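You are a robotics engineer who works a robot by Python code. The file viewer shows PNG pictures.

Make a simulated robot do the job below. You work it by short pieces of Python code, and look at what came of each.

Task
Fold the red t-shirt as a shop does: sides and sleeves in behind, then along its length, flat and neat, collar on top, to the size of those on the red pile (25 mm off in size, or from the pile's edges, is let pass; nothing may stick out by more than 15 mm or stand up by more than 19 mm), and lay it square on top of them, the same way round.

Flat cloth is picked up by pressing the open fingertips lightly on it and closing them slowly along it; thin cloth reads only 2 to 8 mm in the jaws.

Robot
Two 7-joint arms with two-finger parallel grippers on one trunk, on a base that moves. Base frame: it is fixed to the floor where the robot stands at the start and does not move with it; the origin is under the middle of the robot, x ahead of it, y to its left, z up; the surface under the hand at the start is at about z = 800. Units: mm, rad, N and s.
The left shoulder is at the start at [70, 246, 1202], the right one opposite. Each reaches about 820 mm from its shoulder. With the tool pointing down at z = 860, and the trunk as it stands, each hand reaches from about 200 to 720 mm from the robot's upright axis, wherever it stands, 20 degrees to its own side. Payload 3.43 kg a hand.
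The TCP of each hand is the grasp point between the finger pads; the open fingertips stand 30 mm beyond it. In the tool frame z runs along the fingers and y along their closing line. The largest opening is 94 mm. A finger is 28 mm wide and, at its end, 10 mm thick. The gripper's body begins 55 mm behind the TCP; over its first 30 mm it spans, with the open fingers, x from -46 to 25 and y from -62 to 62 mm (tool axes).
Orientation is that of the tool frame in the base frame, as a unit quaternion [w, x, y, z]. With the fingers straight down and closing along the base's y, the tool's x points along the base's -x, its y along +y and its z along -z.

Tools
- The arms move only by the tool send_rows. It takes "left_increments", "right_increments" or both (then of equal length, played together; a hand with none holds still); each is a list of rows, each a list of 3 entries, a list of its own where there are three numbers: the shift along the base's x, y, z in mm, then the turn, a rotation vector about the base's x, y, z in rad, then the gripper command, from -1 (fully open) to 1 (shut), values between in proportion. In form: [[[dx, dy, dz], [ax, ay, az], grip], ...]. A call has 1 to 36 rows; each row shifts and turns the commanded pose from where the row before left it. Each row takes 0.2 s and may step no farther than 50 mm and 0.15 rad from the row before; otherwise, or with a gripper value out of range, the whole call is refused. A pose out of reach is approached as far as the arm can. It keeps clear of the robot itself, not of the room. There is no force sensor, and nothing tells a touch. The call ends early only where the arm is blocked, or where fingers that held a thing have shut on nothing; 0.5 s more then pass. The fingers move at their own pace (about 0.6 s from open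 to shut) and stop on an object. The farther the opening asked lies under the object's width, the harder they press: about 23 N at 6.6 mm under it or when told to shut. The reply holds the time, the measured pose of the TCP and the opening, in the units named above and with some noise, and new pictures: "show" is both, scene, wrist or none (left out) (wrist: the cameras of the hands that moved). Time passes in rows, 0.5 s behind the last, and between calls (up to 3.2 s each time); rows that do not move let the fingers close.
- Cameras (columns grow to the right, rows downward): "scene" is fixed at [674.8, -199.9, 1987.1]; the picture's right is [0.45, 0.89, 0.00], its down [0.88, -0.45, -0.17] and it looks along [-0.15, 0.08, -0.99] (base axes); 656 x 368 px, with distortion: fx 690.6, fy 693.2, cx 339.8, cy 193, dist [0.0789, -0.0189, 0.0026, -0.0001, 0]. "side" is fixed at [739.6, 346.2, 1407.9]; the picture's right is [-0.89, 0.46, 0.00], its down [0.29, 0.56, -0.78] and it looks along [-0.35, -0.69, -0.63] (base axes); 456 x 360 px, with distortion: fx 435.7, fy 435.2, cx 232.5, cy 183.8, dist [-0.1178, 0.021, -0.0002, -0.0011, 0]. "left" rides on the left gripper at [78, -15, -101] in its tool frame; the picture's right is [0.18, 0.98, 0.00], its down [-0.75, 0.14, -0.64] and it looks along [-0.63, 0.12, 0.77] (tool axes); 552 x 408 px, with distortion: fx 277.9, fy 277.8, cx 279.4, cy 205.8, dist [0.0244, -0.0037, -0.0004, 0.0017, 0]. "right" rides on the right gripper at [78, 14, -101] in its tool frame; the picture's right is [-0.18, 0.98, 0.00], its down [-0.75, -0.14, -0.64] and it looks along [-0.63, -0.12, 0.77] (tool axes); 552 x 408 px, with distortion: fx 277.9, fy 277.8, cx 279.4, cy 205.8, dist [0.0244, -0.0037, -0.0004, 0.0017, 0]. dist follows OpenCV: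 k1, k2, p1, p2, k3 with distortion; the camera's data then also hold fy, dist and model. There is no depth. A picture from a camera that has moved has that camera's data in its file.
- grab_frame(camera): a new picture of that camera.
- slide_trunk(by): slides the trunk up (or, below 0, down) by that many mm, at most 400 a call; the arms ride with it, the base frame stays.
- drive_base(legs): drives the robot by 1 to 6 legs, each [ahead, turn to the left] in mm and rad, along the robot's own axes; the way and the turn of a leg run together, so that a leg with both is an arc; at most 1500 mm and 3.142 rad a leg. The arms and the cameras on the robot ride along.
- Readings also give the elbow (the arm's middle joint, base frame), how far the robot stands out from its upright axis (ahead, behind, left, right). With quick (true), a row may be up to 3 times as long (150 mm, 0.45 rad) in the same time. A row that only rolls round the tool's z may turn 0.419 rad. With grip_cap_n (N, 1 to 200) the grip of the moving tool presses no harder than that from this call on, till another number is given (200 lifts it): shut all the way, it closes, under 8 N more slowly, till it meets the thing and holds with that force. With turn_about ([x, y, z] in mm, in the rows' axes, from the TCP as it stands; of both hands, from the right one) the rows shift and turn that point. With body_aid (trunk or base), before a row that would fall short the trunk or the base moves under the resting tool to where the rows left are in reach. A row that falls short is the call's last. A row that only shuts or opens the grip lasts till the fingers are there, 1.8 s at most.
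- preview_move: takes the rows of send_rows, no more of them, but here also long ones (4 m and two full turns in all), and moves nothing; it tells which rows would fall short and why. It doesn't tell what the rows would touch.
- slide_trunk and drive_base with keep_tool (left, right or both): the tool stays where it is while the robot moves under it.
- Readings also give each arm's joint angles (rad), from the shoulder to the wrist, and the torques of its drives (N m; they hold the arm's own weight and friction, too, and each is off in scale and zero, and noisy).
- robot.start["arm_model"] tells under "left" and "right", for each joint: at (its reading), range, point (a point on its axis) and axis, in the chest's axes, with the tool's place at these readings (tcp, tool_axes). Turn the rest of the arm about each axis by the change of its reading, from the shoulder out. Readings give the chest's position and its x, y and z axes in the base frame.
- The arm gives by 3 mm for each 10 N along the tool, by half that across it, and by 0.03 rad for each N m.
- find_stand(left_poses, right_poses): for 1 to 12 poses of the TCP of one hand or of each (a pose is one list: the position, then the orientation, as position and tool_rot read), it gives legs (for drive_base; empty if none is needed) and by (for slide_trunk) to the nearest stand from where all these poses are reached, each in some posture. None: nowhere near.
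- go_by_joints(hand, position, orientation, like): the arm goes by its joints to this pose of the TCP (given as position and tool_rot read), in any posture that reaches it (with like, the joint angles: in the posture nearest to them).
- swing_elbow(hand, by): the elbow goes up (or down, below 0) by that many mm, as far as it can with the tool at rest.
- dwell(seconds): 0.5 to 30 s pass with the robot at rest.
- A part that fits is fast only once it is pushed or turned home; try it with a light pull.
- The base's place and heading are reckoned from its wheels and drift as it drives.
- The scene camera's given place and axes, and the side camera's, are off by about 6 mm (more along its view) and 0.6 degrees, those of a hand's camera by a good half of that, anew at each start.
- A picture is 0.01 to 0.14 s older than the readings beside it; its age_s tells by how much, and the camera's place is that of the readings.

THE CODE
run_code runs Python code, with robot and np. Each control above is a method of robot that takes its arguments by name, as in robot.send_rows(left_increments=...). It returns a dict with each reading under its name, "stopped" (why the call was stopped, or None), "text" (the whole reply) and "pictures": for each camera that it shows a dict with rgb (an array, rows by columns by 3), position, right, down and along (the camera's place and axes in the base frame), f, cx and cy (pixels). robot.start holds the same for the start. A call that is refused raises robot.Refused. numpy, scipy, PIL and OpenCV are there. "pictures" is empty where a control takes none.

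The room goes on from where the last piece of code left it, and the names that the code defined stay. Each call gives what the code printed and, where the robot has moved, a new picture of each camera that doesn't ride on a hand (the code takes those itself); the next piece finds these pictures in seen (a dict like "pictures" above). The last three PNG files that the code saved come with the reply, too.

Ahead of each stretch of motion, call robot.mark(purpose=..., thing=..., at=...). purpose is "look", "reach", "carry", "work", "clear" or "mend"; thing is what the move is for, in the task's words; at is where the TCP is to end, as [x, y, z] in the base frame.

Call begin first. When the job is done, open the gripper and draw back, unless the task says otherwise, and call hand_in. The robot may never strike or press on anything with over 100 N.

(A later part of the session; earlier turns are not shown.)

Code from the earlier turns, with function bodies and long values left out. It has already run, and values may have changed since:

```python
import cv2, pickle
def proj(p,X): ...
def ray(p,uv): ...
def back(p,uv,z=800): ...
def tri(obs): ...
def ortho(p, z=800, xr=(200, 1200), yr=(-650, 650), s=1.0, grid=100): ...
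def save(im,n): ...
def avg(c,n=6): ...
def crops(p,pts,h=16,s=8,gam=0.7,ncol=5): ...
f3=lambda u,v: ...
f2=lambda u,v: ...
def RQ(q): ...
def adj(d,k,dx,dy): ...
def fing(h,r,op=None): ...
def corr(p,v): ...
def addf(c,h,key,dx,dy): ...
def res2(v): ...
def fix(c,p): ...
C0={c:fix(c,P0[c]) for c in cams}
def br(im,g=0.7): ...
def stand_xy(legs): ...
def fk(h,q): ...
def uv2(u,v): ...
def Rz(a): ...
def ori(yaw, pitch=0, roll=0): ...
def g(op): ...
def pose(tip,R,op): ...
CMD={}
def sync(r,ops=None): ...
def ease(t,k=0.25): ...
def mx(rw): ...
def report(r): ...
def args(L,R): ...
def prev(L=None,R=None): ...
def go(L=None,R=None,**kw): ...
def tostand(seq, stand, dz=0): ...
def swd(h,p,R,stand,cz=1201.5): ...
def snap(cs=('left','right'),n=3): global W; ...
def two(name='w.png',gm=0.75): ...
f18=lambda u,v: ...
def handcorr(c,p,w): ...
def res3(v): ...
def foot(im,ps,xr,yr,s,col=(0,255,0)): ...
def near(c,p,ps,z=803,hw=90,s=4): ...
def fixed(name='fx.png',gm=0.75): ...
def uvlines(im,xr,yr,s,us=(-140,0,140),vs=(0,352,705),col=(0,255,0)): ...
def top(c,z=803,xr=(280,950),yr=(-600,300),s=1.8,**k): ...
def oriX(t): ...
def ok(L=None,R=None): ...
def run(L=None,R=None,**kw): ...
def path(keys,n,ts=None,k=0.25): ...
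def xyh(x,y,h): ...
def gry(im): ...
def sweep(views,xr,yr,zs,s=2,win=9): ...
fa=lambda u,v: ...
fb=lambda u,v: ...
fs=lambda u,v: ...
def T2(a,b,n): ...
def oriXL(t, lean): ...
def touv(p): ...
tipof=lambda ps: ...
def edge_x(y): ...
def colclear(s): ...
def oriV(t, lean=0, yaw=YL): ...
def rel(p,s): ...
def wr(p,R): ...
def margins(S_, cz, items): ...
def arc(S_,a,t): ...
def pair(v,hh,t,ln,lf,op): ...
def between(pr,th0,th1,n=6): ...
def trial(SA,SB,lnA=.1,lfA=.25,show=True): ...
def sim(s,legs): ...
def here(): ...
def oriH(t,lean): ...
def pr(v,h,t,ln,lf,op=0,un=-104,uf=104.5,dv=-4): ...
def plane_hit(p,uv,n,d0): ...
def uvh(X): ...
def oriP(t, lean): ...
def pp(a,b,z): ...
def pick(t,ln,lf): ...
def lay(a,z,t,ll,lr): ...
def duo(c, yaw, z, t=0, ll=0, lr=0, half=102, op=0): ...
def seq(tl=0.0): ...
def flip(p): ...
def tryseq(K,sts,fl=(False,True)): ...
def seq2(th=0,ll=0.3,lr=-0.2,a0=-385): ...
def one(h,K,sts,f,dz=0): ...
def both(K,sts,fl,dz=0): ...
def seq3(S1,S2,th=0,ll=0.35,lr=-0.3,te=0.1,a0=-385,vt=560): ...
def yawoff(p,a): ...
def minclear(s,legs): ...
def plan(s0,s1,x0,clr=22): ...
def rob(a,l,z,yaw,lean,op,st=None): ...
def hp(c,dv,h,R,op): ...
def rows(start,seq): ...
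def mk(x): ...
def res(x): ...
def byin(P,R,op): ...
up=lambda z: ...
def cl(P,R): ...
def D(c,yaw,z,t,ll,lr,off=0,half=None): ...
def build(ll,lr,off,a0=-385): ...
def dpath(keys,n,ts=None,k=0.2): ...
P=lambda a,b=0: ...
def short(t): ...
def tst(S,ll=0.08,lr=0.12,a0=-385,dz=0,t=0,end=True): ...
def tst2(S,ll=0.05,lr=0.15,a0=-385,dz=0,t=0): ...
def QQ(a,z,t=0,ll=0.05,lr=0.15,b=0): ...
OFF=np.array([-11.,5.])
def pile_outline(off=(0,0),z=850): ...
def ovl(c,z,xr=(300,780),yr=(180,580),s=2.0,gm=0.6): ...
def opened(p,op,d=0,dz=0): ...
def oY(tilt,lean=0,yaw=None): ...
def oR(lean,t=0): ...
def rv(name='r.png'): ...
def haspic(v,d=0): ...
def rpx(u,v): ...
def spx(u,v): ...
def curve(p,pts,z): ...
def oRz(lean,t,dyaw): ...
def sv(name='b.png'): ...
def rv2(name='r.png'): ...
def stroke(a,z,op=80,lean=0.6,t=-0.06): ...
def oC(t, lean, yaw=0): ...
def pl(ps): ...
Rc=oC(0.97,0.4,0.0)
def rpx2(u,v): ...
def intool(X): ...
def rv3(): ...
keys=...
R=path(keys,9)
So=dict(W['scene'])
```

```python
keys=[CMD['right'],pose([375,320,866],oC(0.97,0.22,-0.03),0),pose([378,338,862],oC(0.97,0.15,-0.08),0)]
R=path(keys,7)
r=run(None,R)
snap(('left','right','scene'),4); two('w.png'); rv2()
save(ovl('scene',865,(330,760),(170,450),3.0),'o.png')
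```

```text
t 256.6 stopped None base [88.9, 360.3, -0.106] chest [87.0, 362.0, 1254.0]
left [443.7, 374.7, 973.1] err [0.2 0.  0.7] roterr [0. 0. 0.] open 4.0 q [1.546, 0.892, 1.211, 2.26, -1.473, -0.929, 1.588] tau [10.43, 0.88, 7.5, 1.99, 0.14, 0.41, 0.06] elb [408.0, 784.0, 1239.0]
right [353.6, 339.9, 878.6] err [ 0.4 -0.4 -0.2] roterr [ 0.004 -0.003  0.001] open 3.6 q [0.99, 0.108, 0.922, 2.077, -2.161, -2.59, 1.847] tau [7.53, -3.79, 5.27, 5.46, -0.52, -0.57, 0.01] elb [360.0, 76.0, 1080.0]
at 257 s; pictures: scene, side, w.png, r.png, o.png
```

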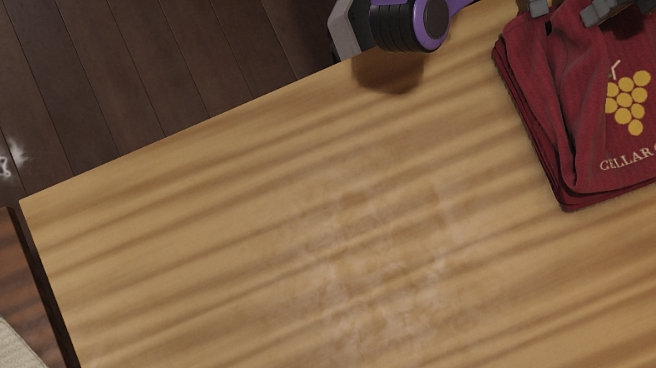

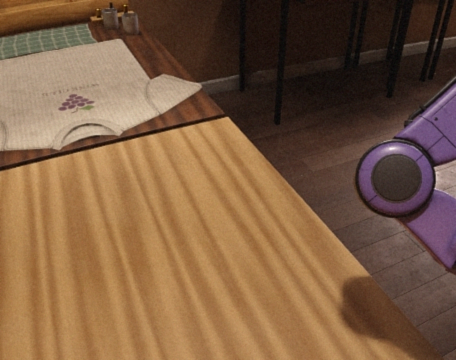

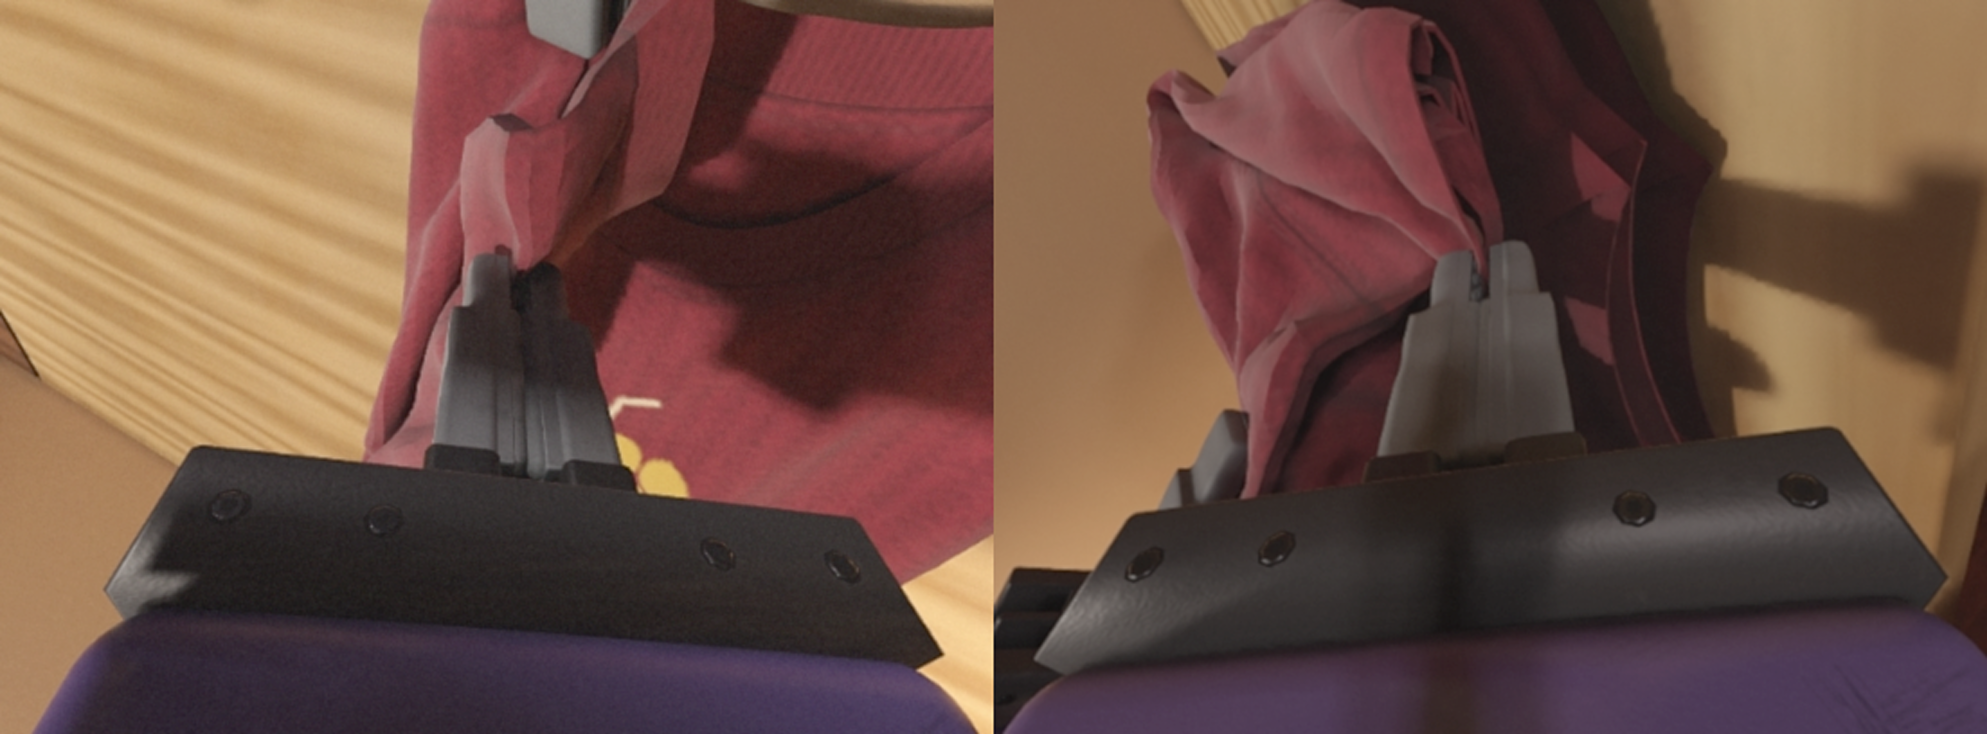

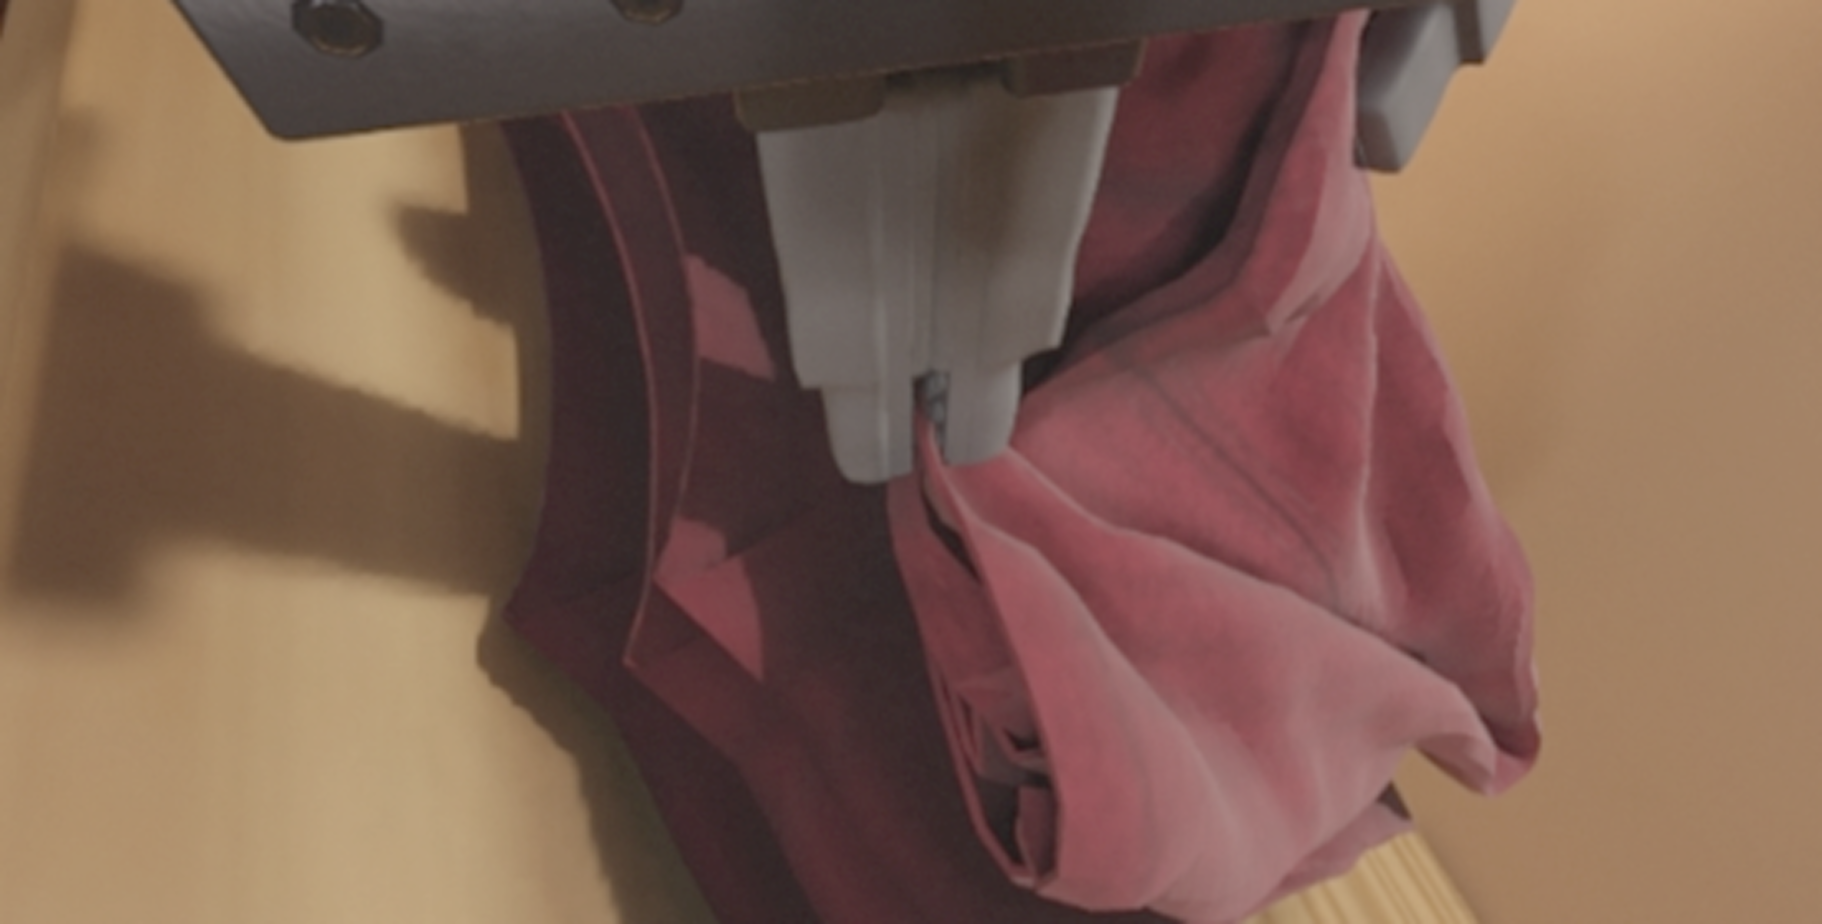

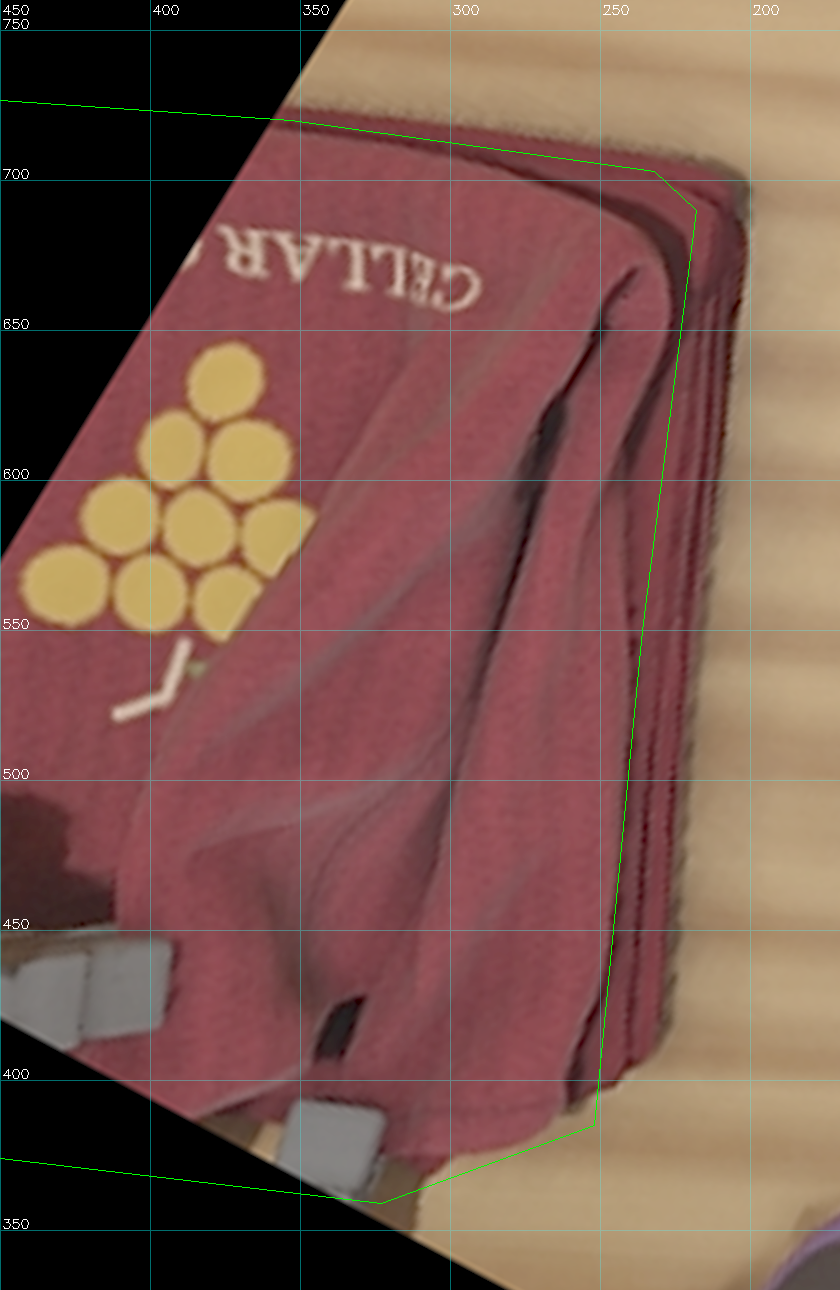

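```python
snap(('left','right','scene'),8)
save(cv2.resize(br(W['right']['rgb'][0:270,70:400][::-1,::-1],0.45),None,fx=5,fy=5,interpolation=cv2.INTER_CUBIC),'r.png'); sv()
save(cv2.resize(br(W['left']['rgb'][0:270,190:440],0.6),None,fx=4.5,fy=4.5,interpolation=cv2.INTER_CUBIC),'l.png')
```

```text
at 257 s; pictures: r.png, b.png, l.png
```

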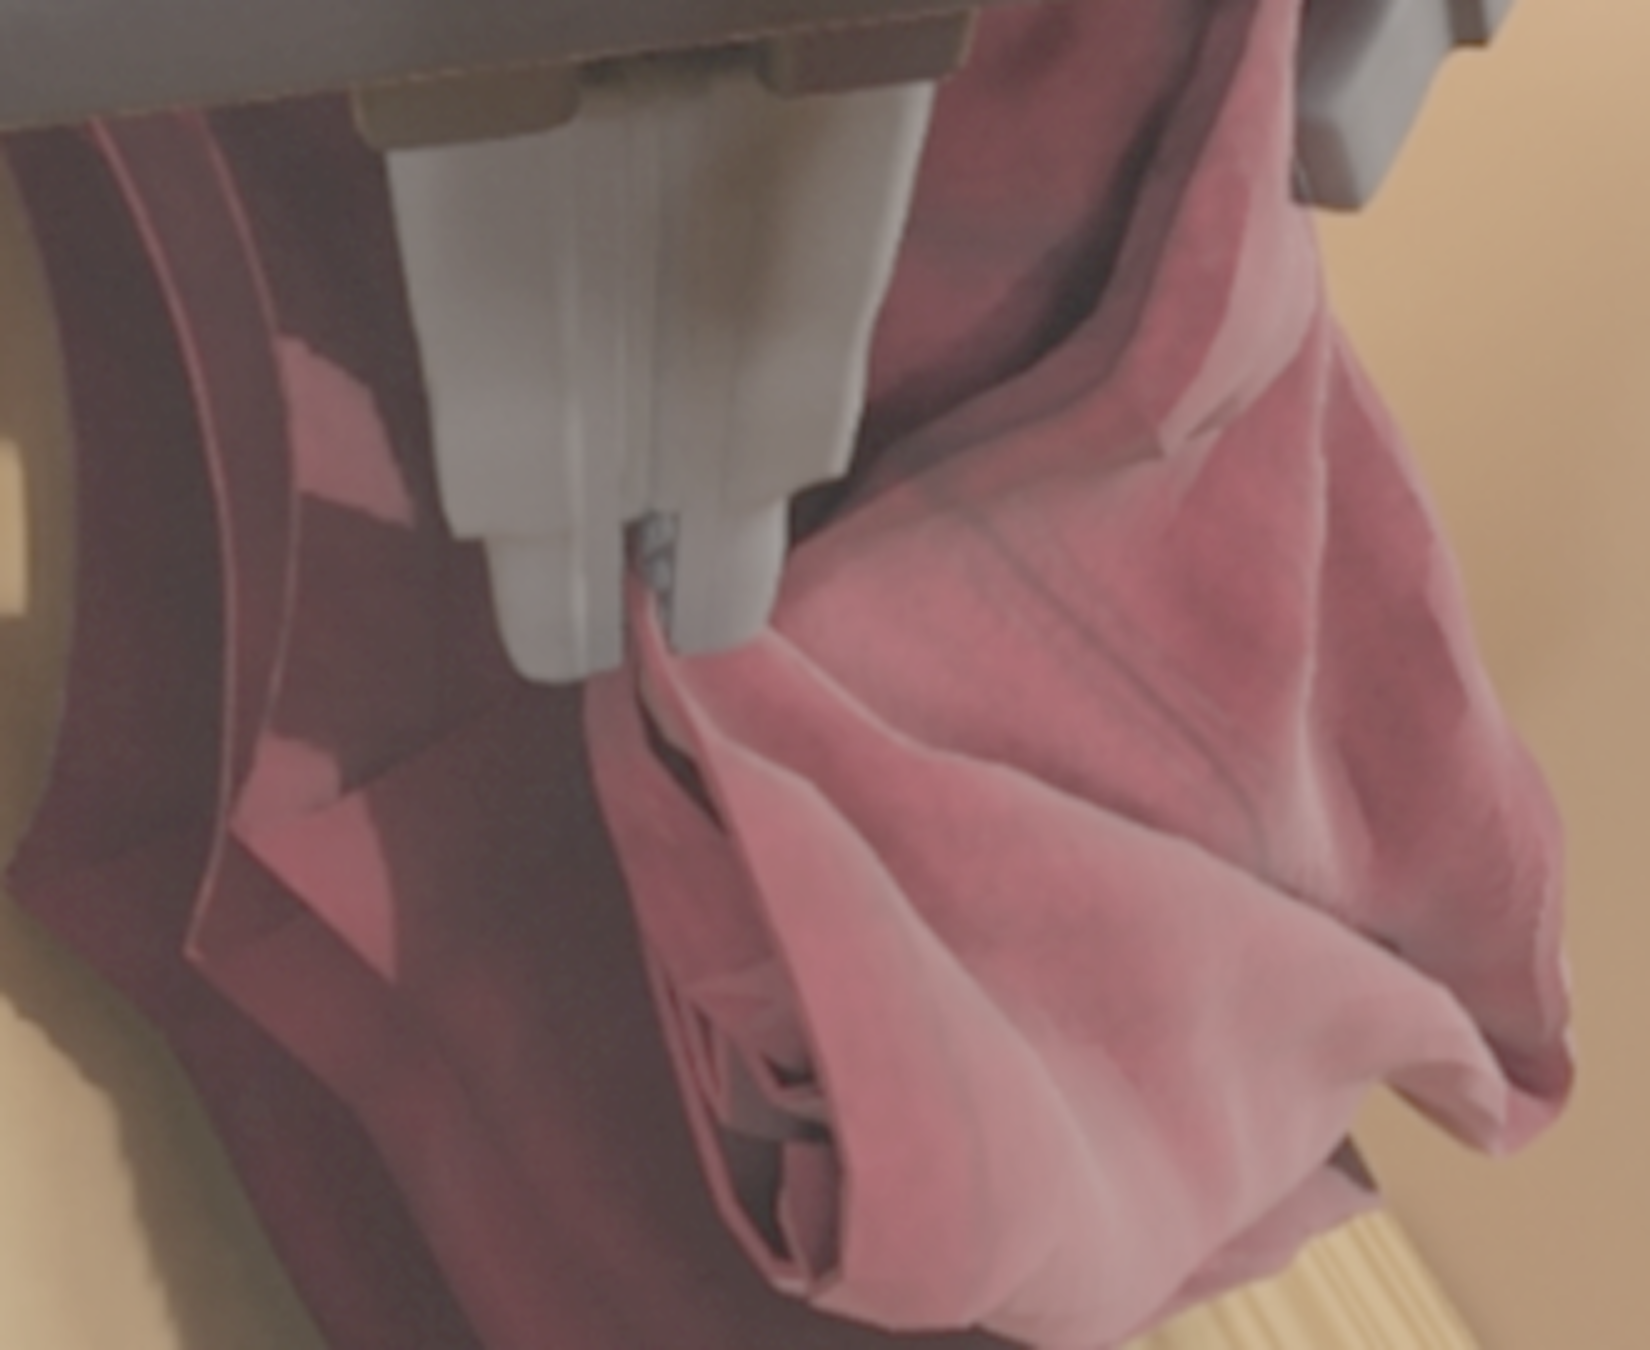

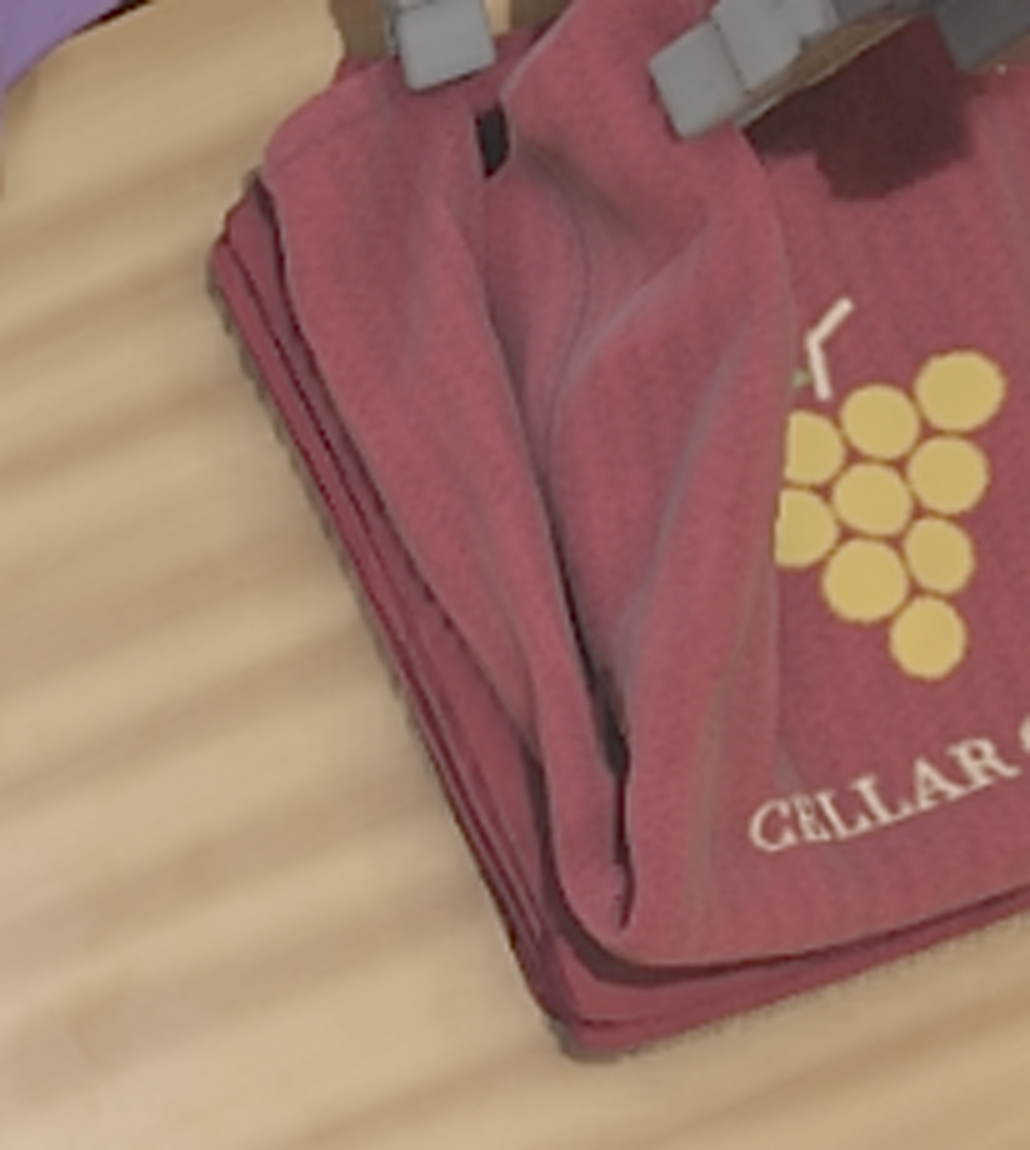

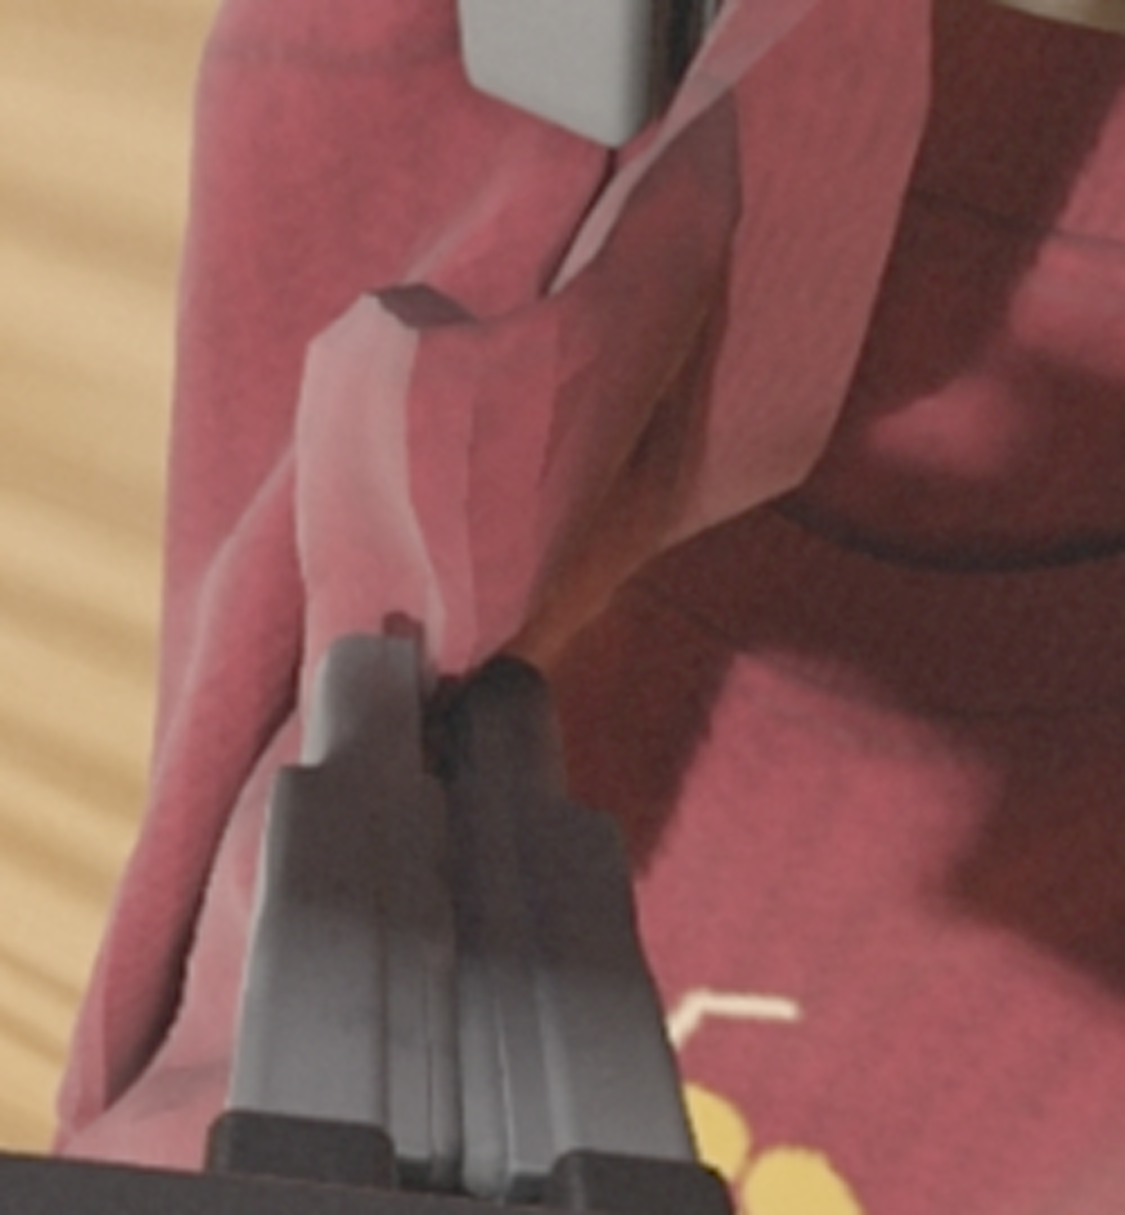

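```python
So=dict(W['scene']); So['position']=np.array(So['position'])+np.r_[OFF,0]
def rpx5(u,v): return (399-((u+0.5)/5-0.5), 269-((v+0.5)/5-0.5))
def lpx(u,v): return (190+(u+0.5)/4.5-0.5,(v+0.5)/4.5-0.5)
def meet(pa,ptsa,pb,ptsb):
    # for each ray of a, the nearest approach to the densely sampled rays of b
    B=np.array(ptsb,float); s=np.linspace(0,len(B)-1,200); Bd=np.c_[np.interp(s,range(len(B)),B[:,0]),np.interp(s,range(len(B)),B[:,1])]
    for a in ptsa:
        best=min((tri([(pa,a),(pb,tuple(b))]) for b in Bd),key=lambda t:np.abs(np.array(t[1])).sum())
        print(np.round(best[0]),np.round(np.abs(np.array(best[1])).sum(),1))
ridgeR=[rpx5(*q) for q in((765,625),(850,700),(930,750),(1050,785),(1190,845),(1330,920),(1440,985),(1490,1070))]
ridgeS=[spx(*q) for q in((440,130),(450,230),(480,340),(510,470),(540,600),(570,740),(585,860))]
meet(So,ridgeS,W['right'],ridgeR)
print('inner edge')
innS=[spx(*q) for q in((478,130),(485,250),(510,390),(545,520),(580,660),(610,780))]
meet(So,innS,W['right'],ridgeR)
```

```text
[396. 327. 868.] 0.0
[429. 310. 873.] 0.0
[469. 295. 883.] 0.1
[513. 278. 891.] 0.1
[556. 262. 897.] 0.1
[600. 248. 895.] 0.2
[636. 237. 891.] 7.5
inner edge
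[403. 333. 868.] 12.0
[439. 321. 864.] 0.1
[488. 296. 882.] 0.2
[532. 281. 888.] 0.0
[579. 264. 894.] 0.1
[617. 253. 894.] 0.0
at 257 s; pictures: none, as the robot has not moved
```

```python
Rc2=oC(0.97,0.15,-0.1)
keys=[CMD['right'],pose([384,338,867],Rc2,0),pose([395,337,866],Rc2,0)]
R=path(keys,5)
r=run(None,R)
snap(('left','right','scene'),5); sv()
def rv5(): save(cv2.resize(br(W['right']['rgb'][0:270,70:400][::-1,::-1],0.45),None,fx=5,fy=5,interpolation=cv2.INTER_CUBIC),'r.png')
rv5()
save(ovl('scene',865,(330,760),(170,450),3.0),'o.png')
```

```text
t 257.9 stopped None base [88.9, 360.3, -0.106] chest [87.0, 362.1, 1254.0]
left [443.7, 374.8, 973.1] err [0.2 0.1 0.7] roterr [0. 0. 0.] open 4.0 q [1.546, 0.892, 1.211, 2.26, -1.473, -0.929, 1.588] tau [10.52, 0.54, 7.47, 2.01, 0.14, 0.4, 0.06] elb [408.0, 784.0, 1239.0]
right [370.3, 339.9, 882.6] err [ 0.   0.1 -0.2] roterr [-0.003  0.001  0.005] open 3.6 q [1.033, 0.106, 0.942, 2.066, -2.143, -2.541, 1.812] tau [7.95, -3.53, 4.87, 4.93, -0.54, -0.6, -0.02] elb [368.0, 76.0, 1090.0]
at 258 s; pictures: scene, side, b.png, r.png, o.png
```

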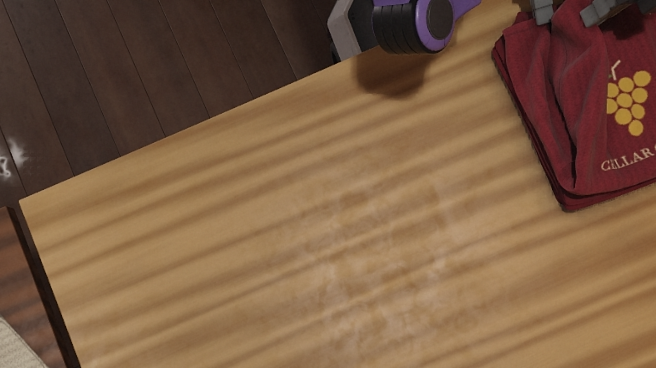

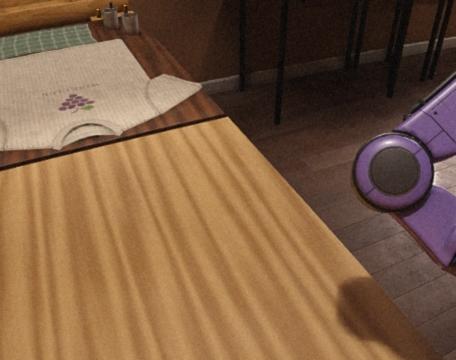

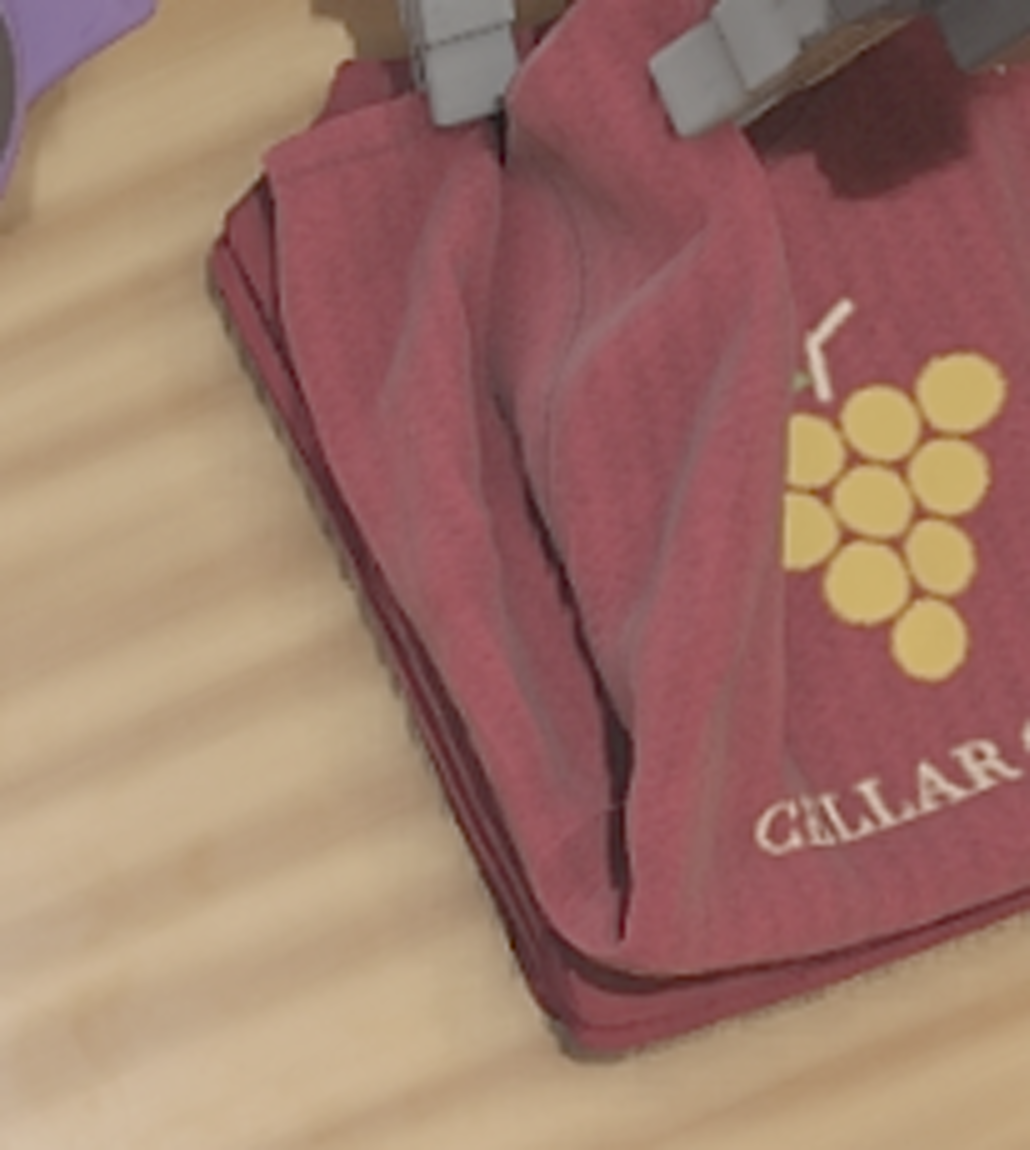

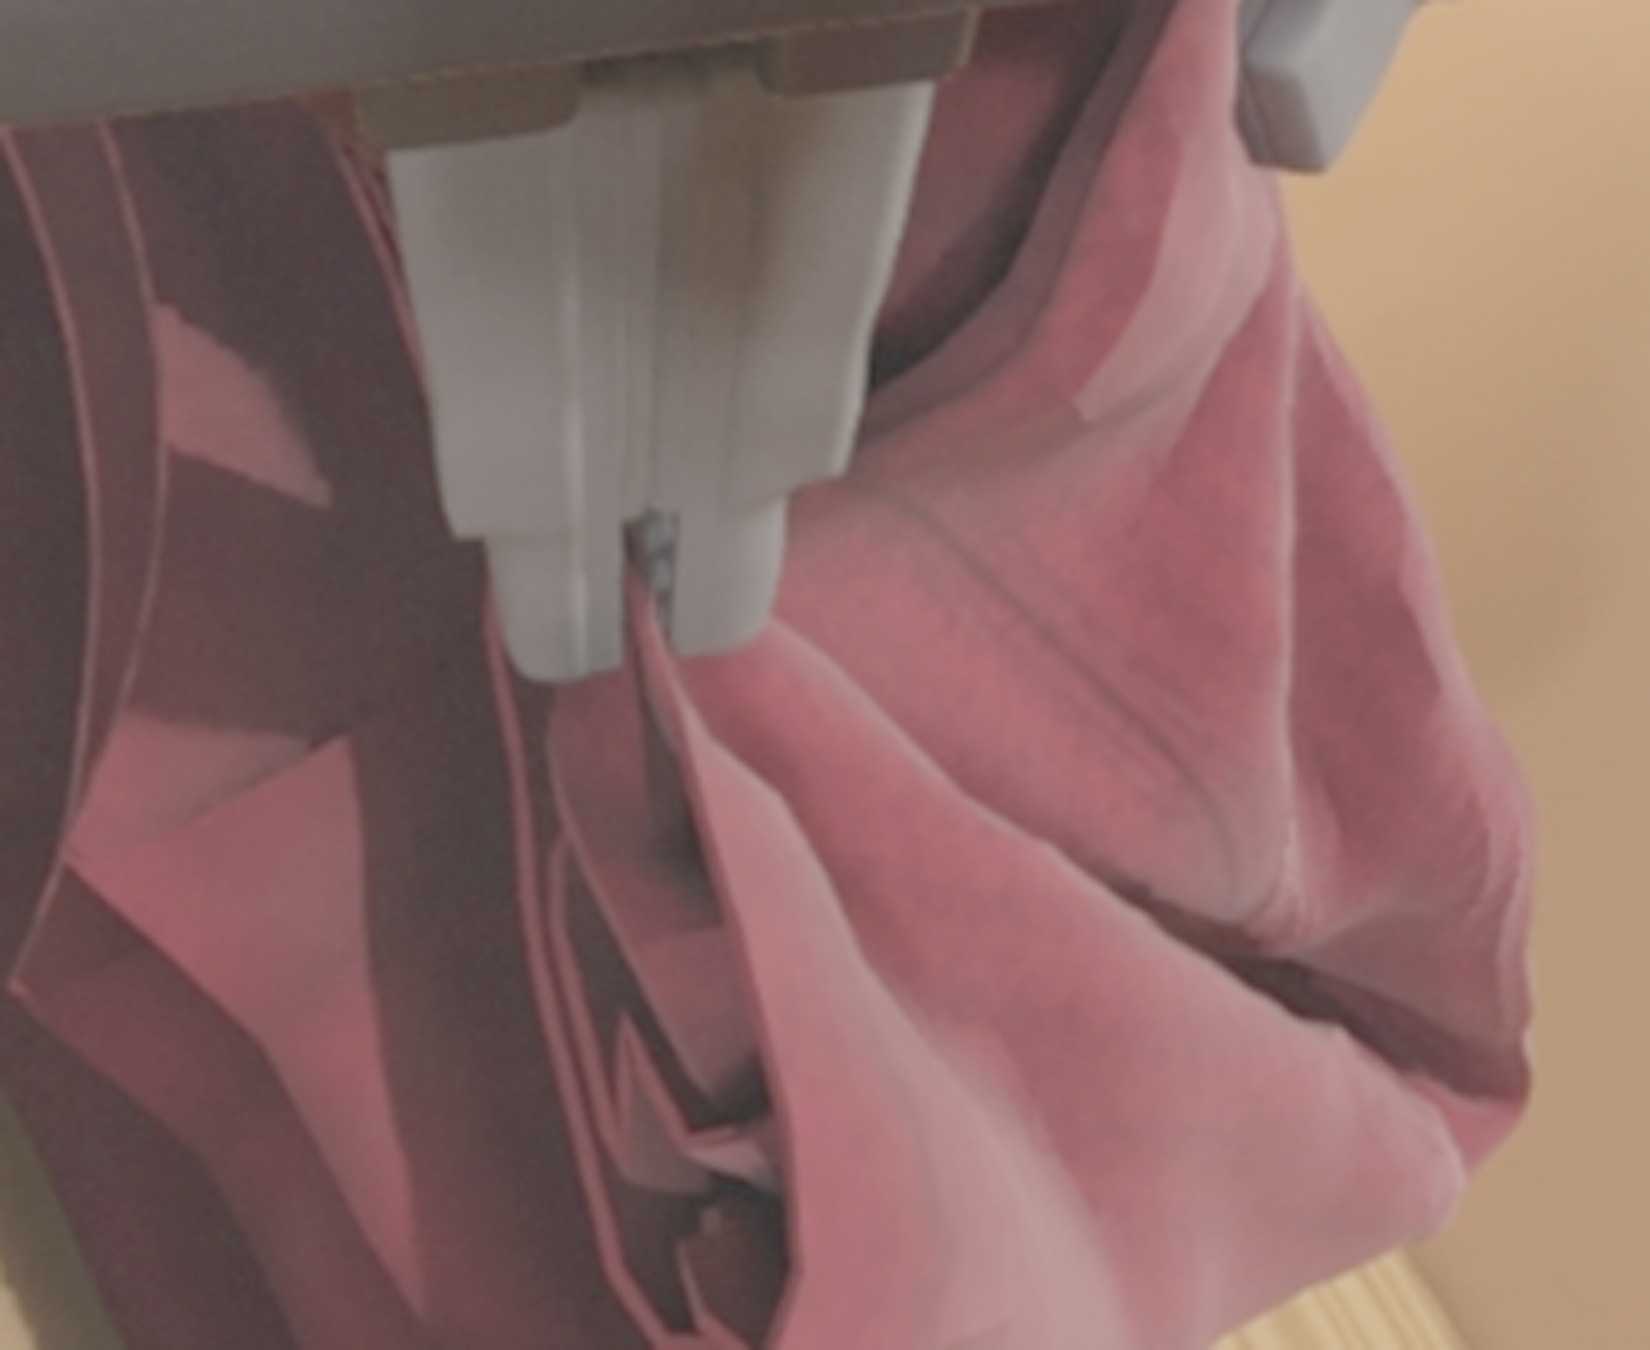

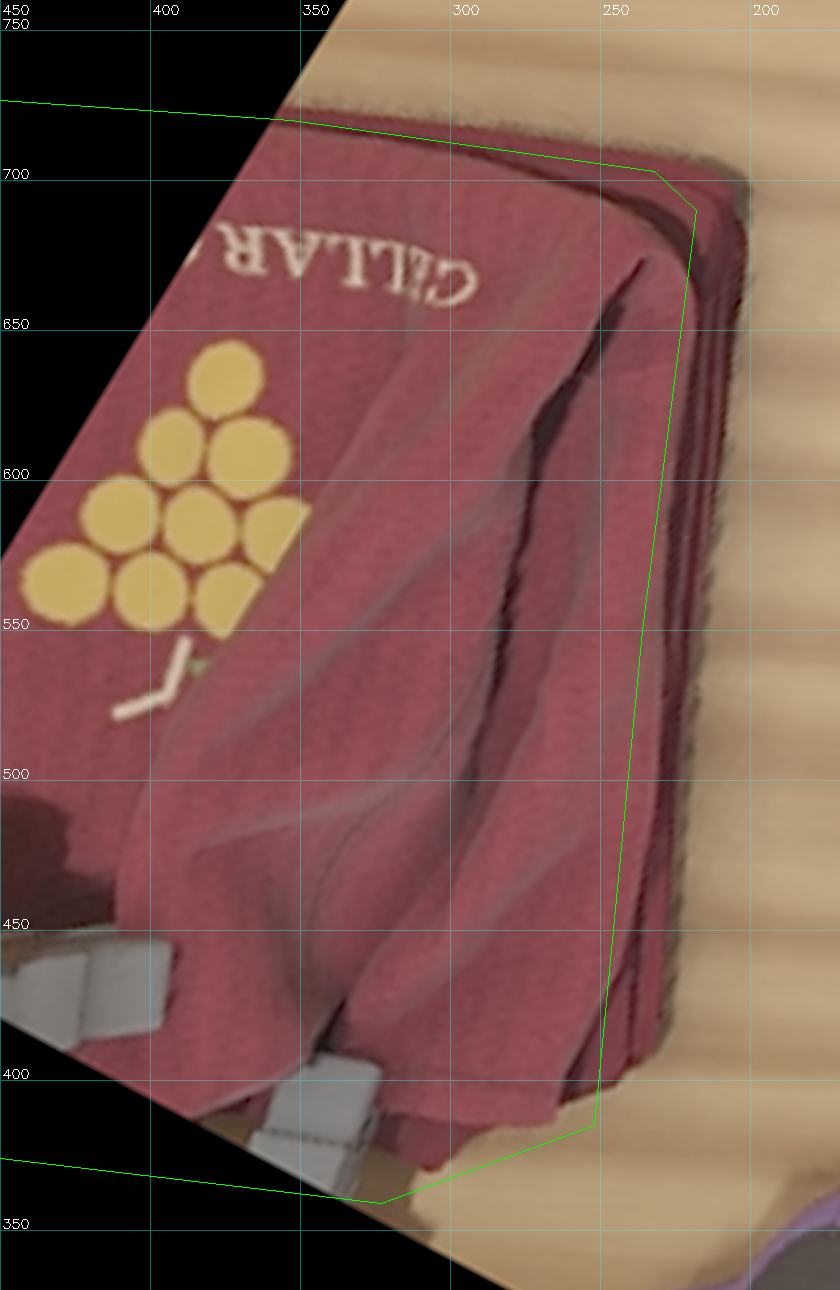

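```python
L=path([CMD['left'],pose([470,378,976],oY(0.5),0)],8)
R=path([CMD['right'],pose([390,338,866],Rc2,0)],8)
robot.mark(purpose='mend',thing='red t-shirt',at=[round(float(v)) for v in L[-1][0]])
r=run(L,R)
snap(('left','right','scene'),5); two('w.png'); sv()
save(ovl('scene',865,(330,760),(170,450),3.0),'o.png')
```

```text
t 260.0 stopped None base [88.9, 360.3, -0.106] chest [87.1, 362.0, 1254.0]
left [472.3, 392.0, 1002.6] err [ 0.7 -0.3  0.3] roterr [ 0.006  0.003 -0.001] open 4.0 q [1.628, 0.946, 1.241, 2.222, -1.267, -1.004, 1.464] tau [11.29, 0.96, 8.02, 0.87, 0.29, 0.31, 0.01] elb [399.0, 795.0, 1255.0]
right [366.5, 340.9, 882.3] err [ 1.2  0.1 -0.5] roterr [-0.003  0.003  0.002] open 3.6 q [1.018, 0.105, 0.944, 2.066, -2.138, -2.562, 1.822] tau [7.22, -3.58, 5.29, 5.43, -0.49, -0.69, 0.01] elb [365.0, 77.0, 1087.0]
at 260 s; pictures: scene, side, w.png, b.png, o.png
```

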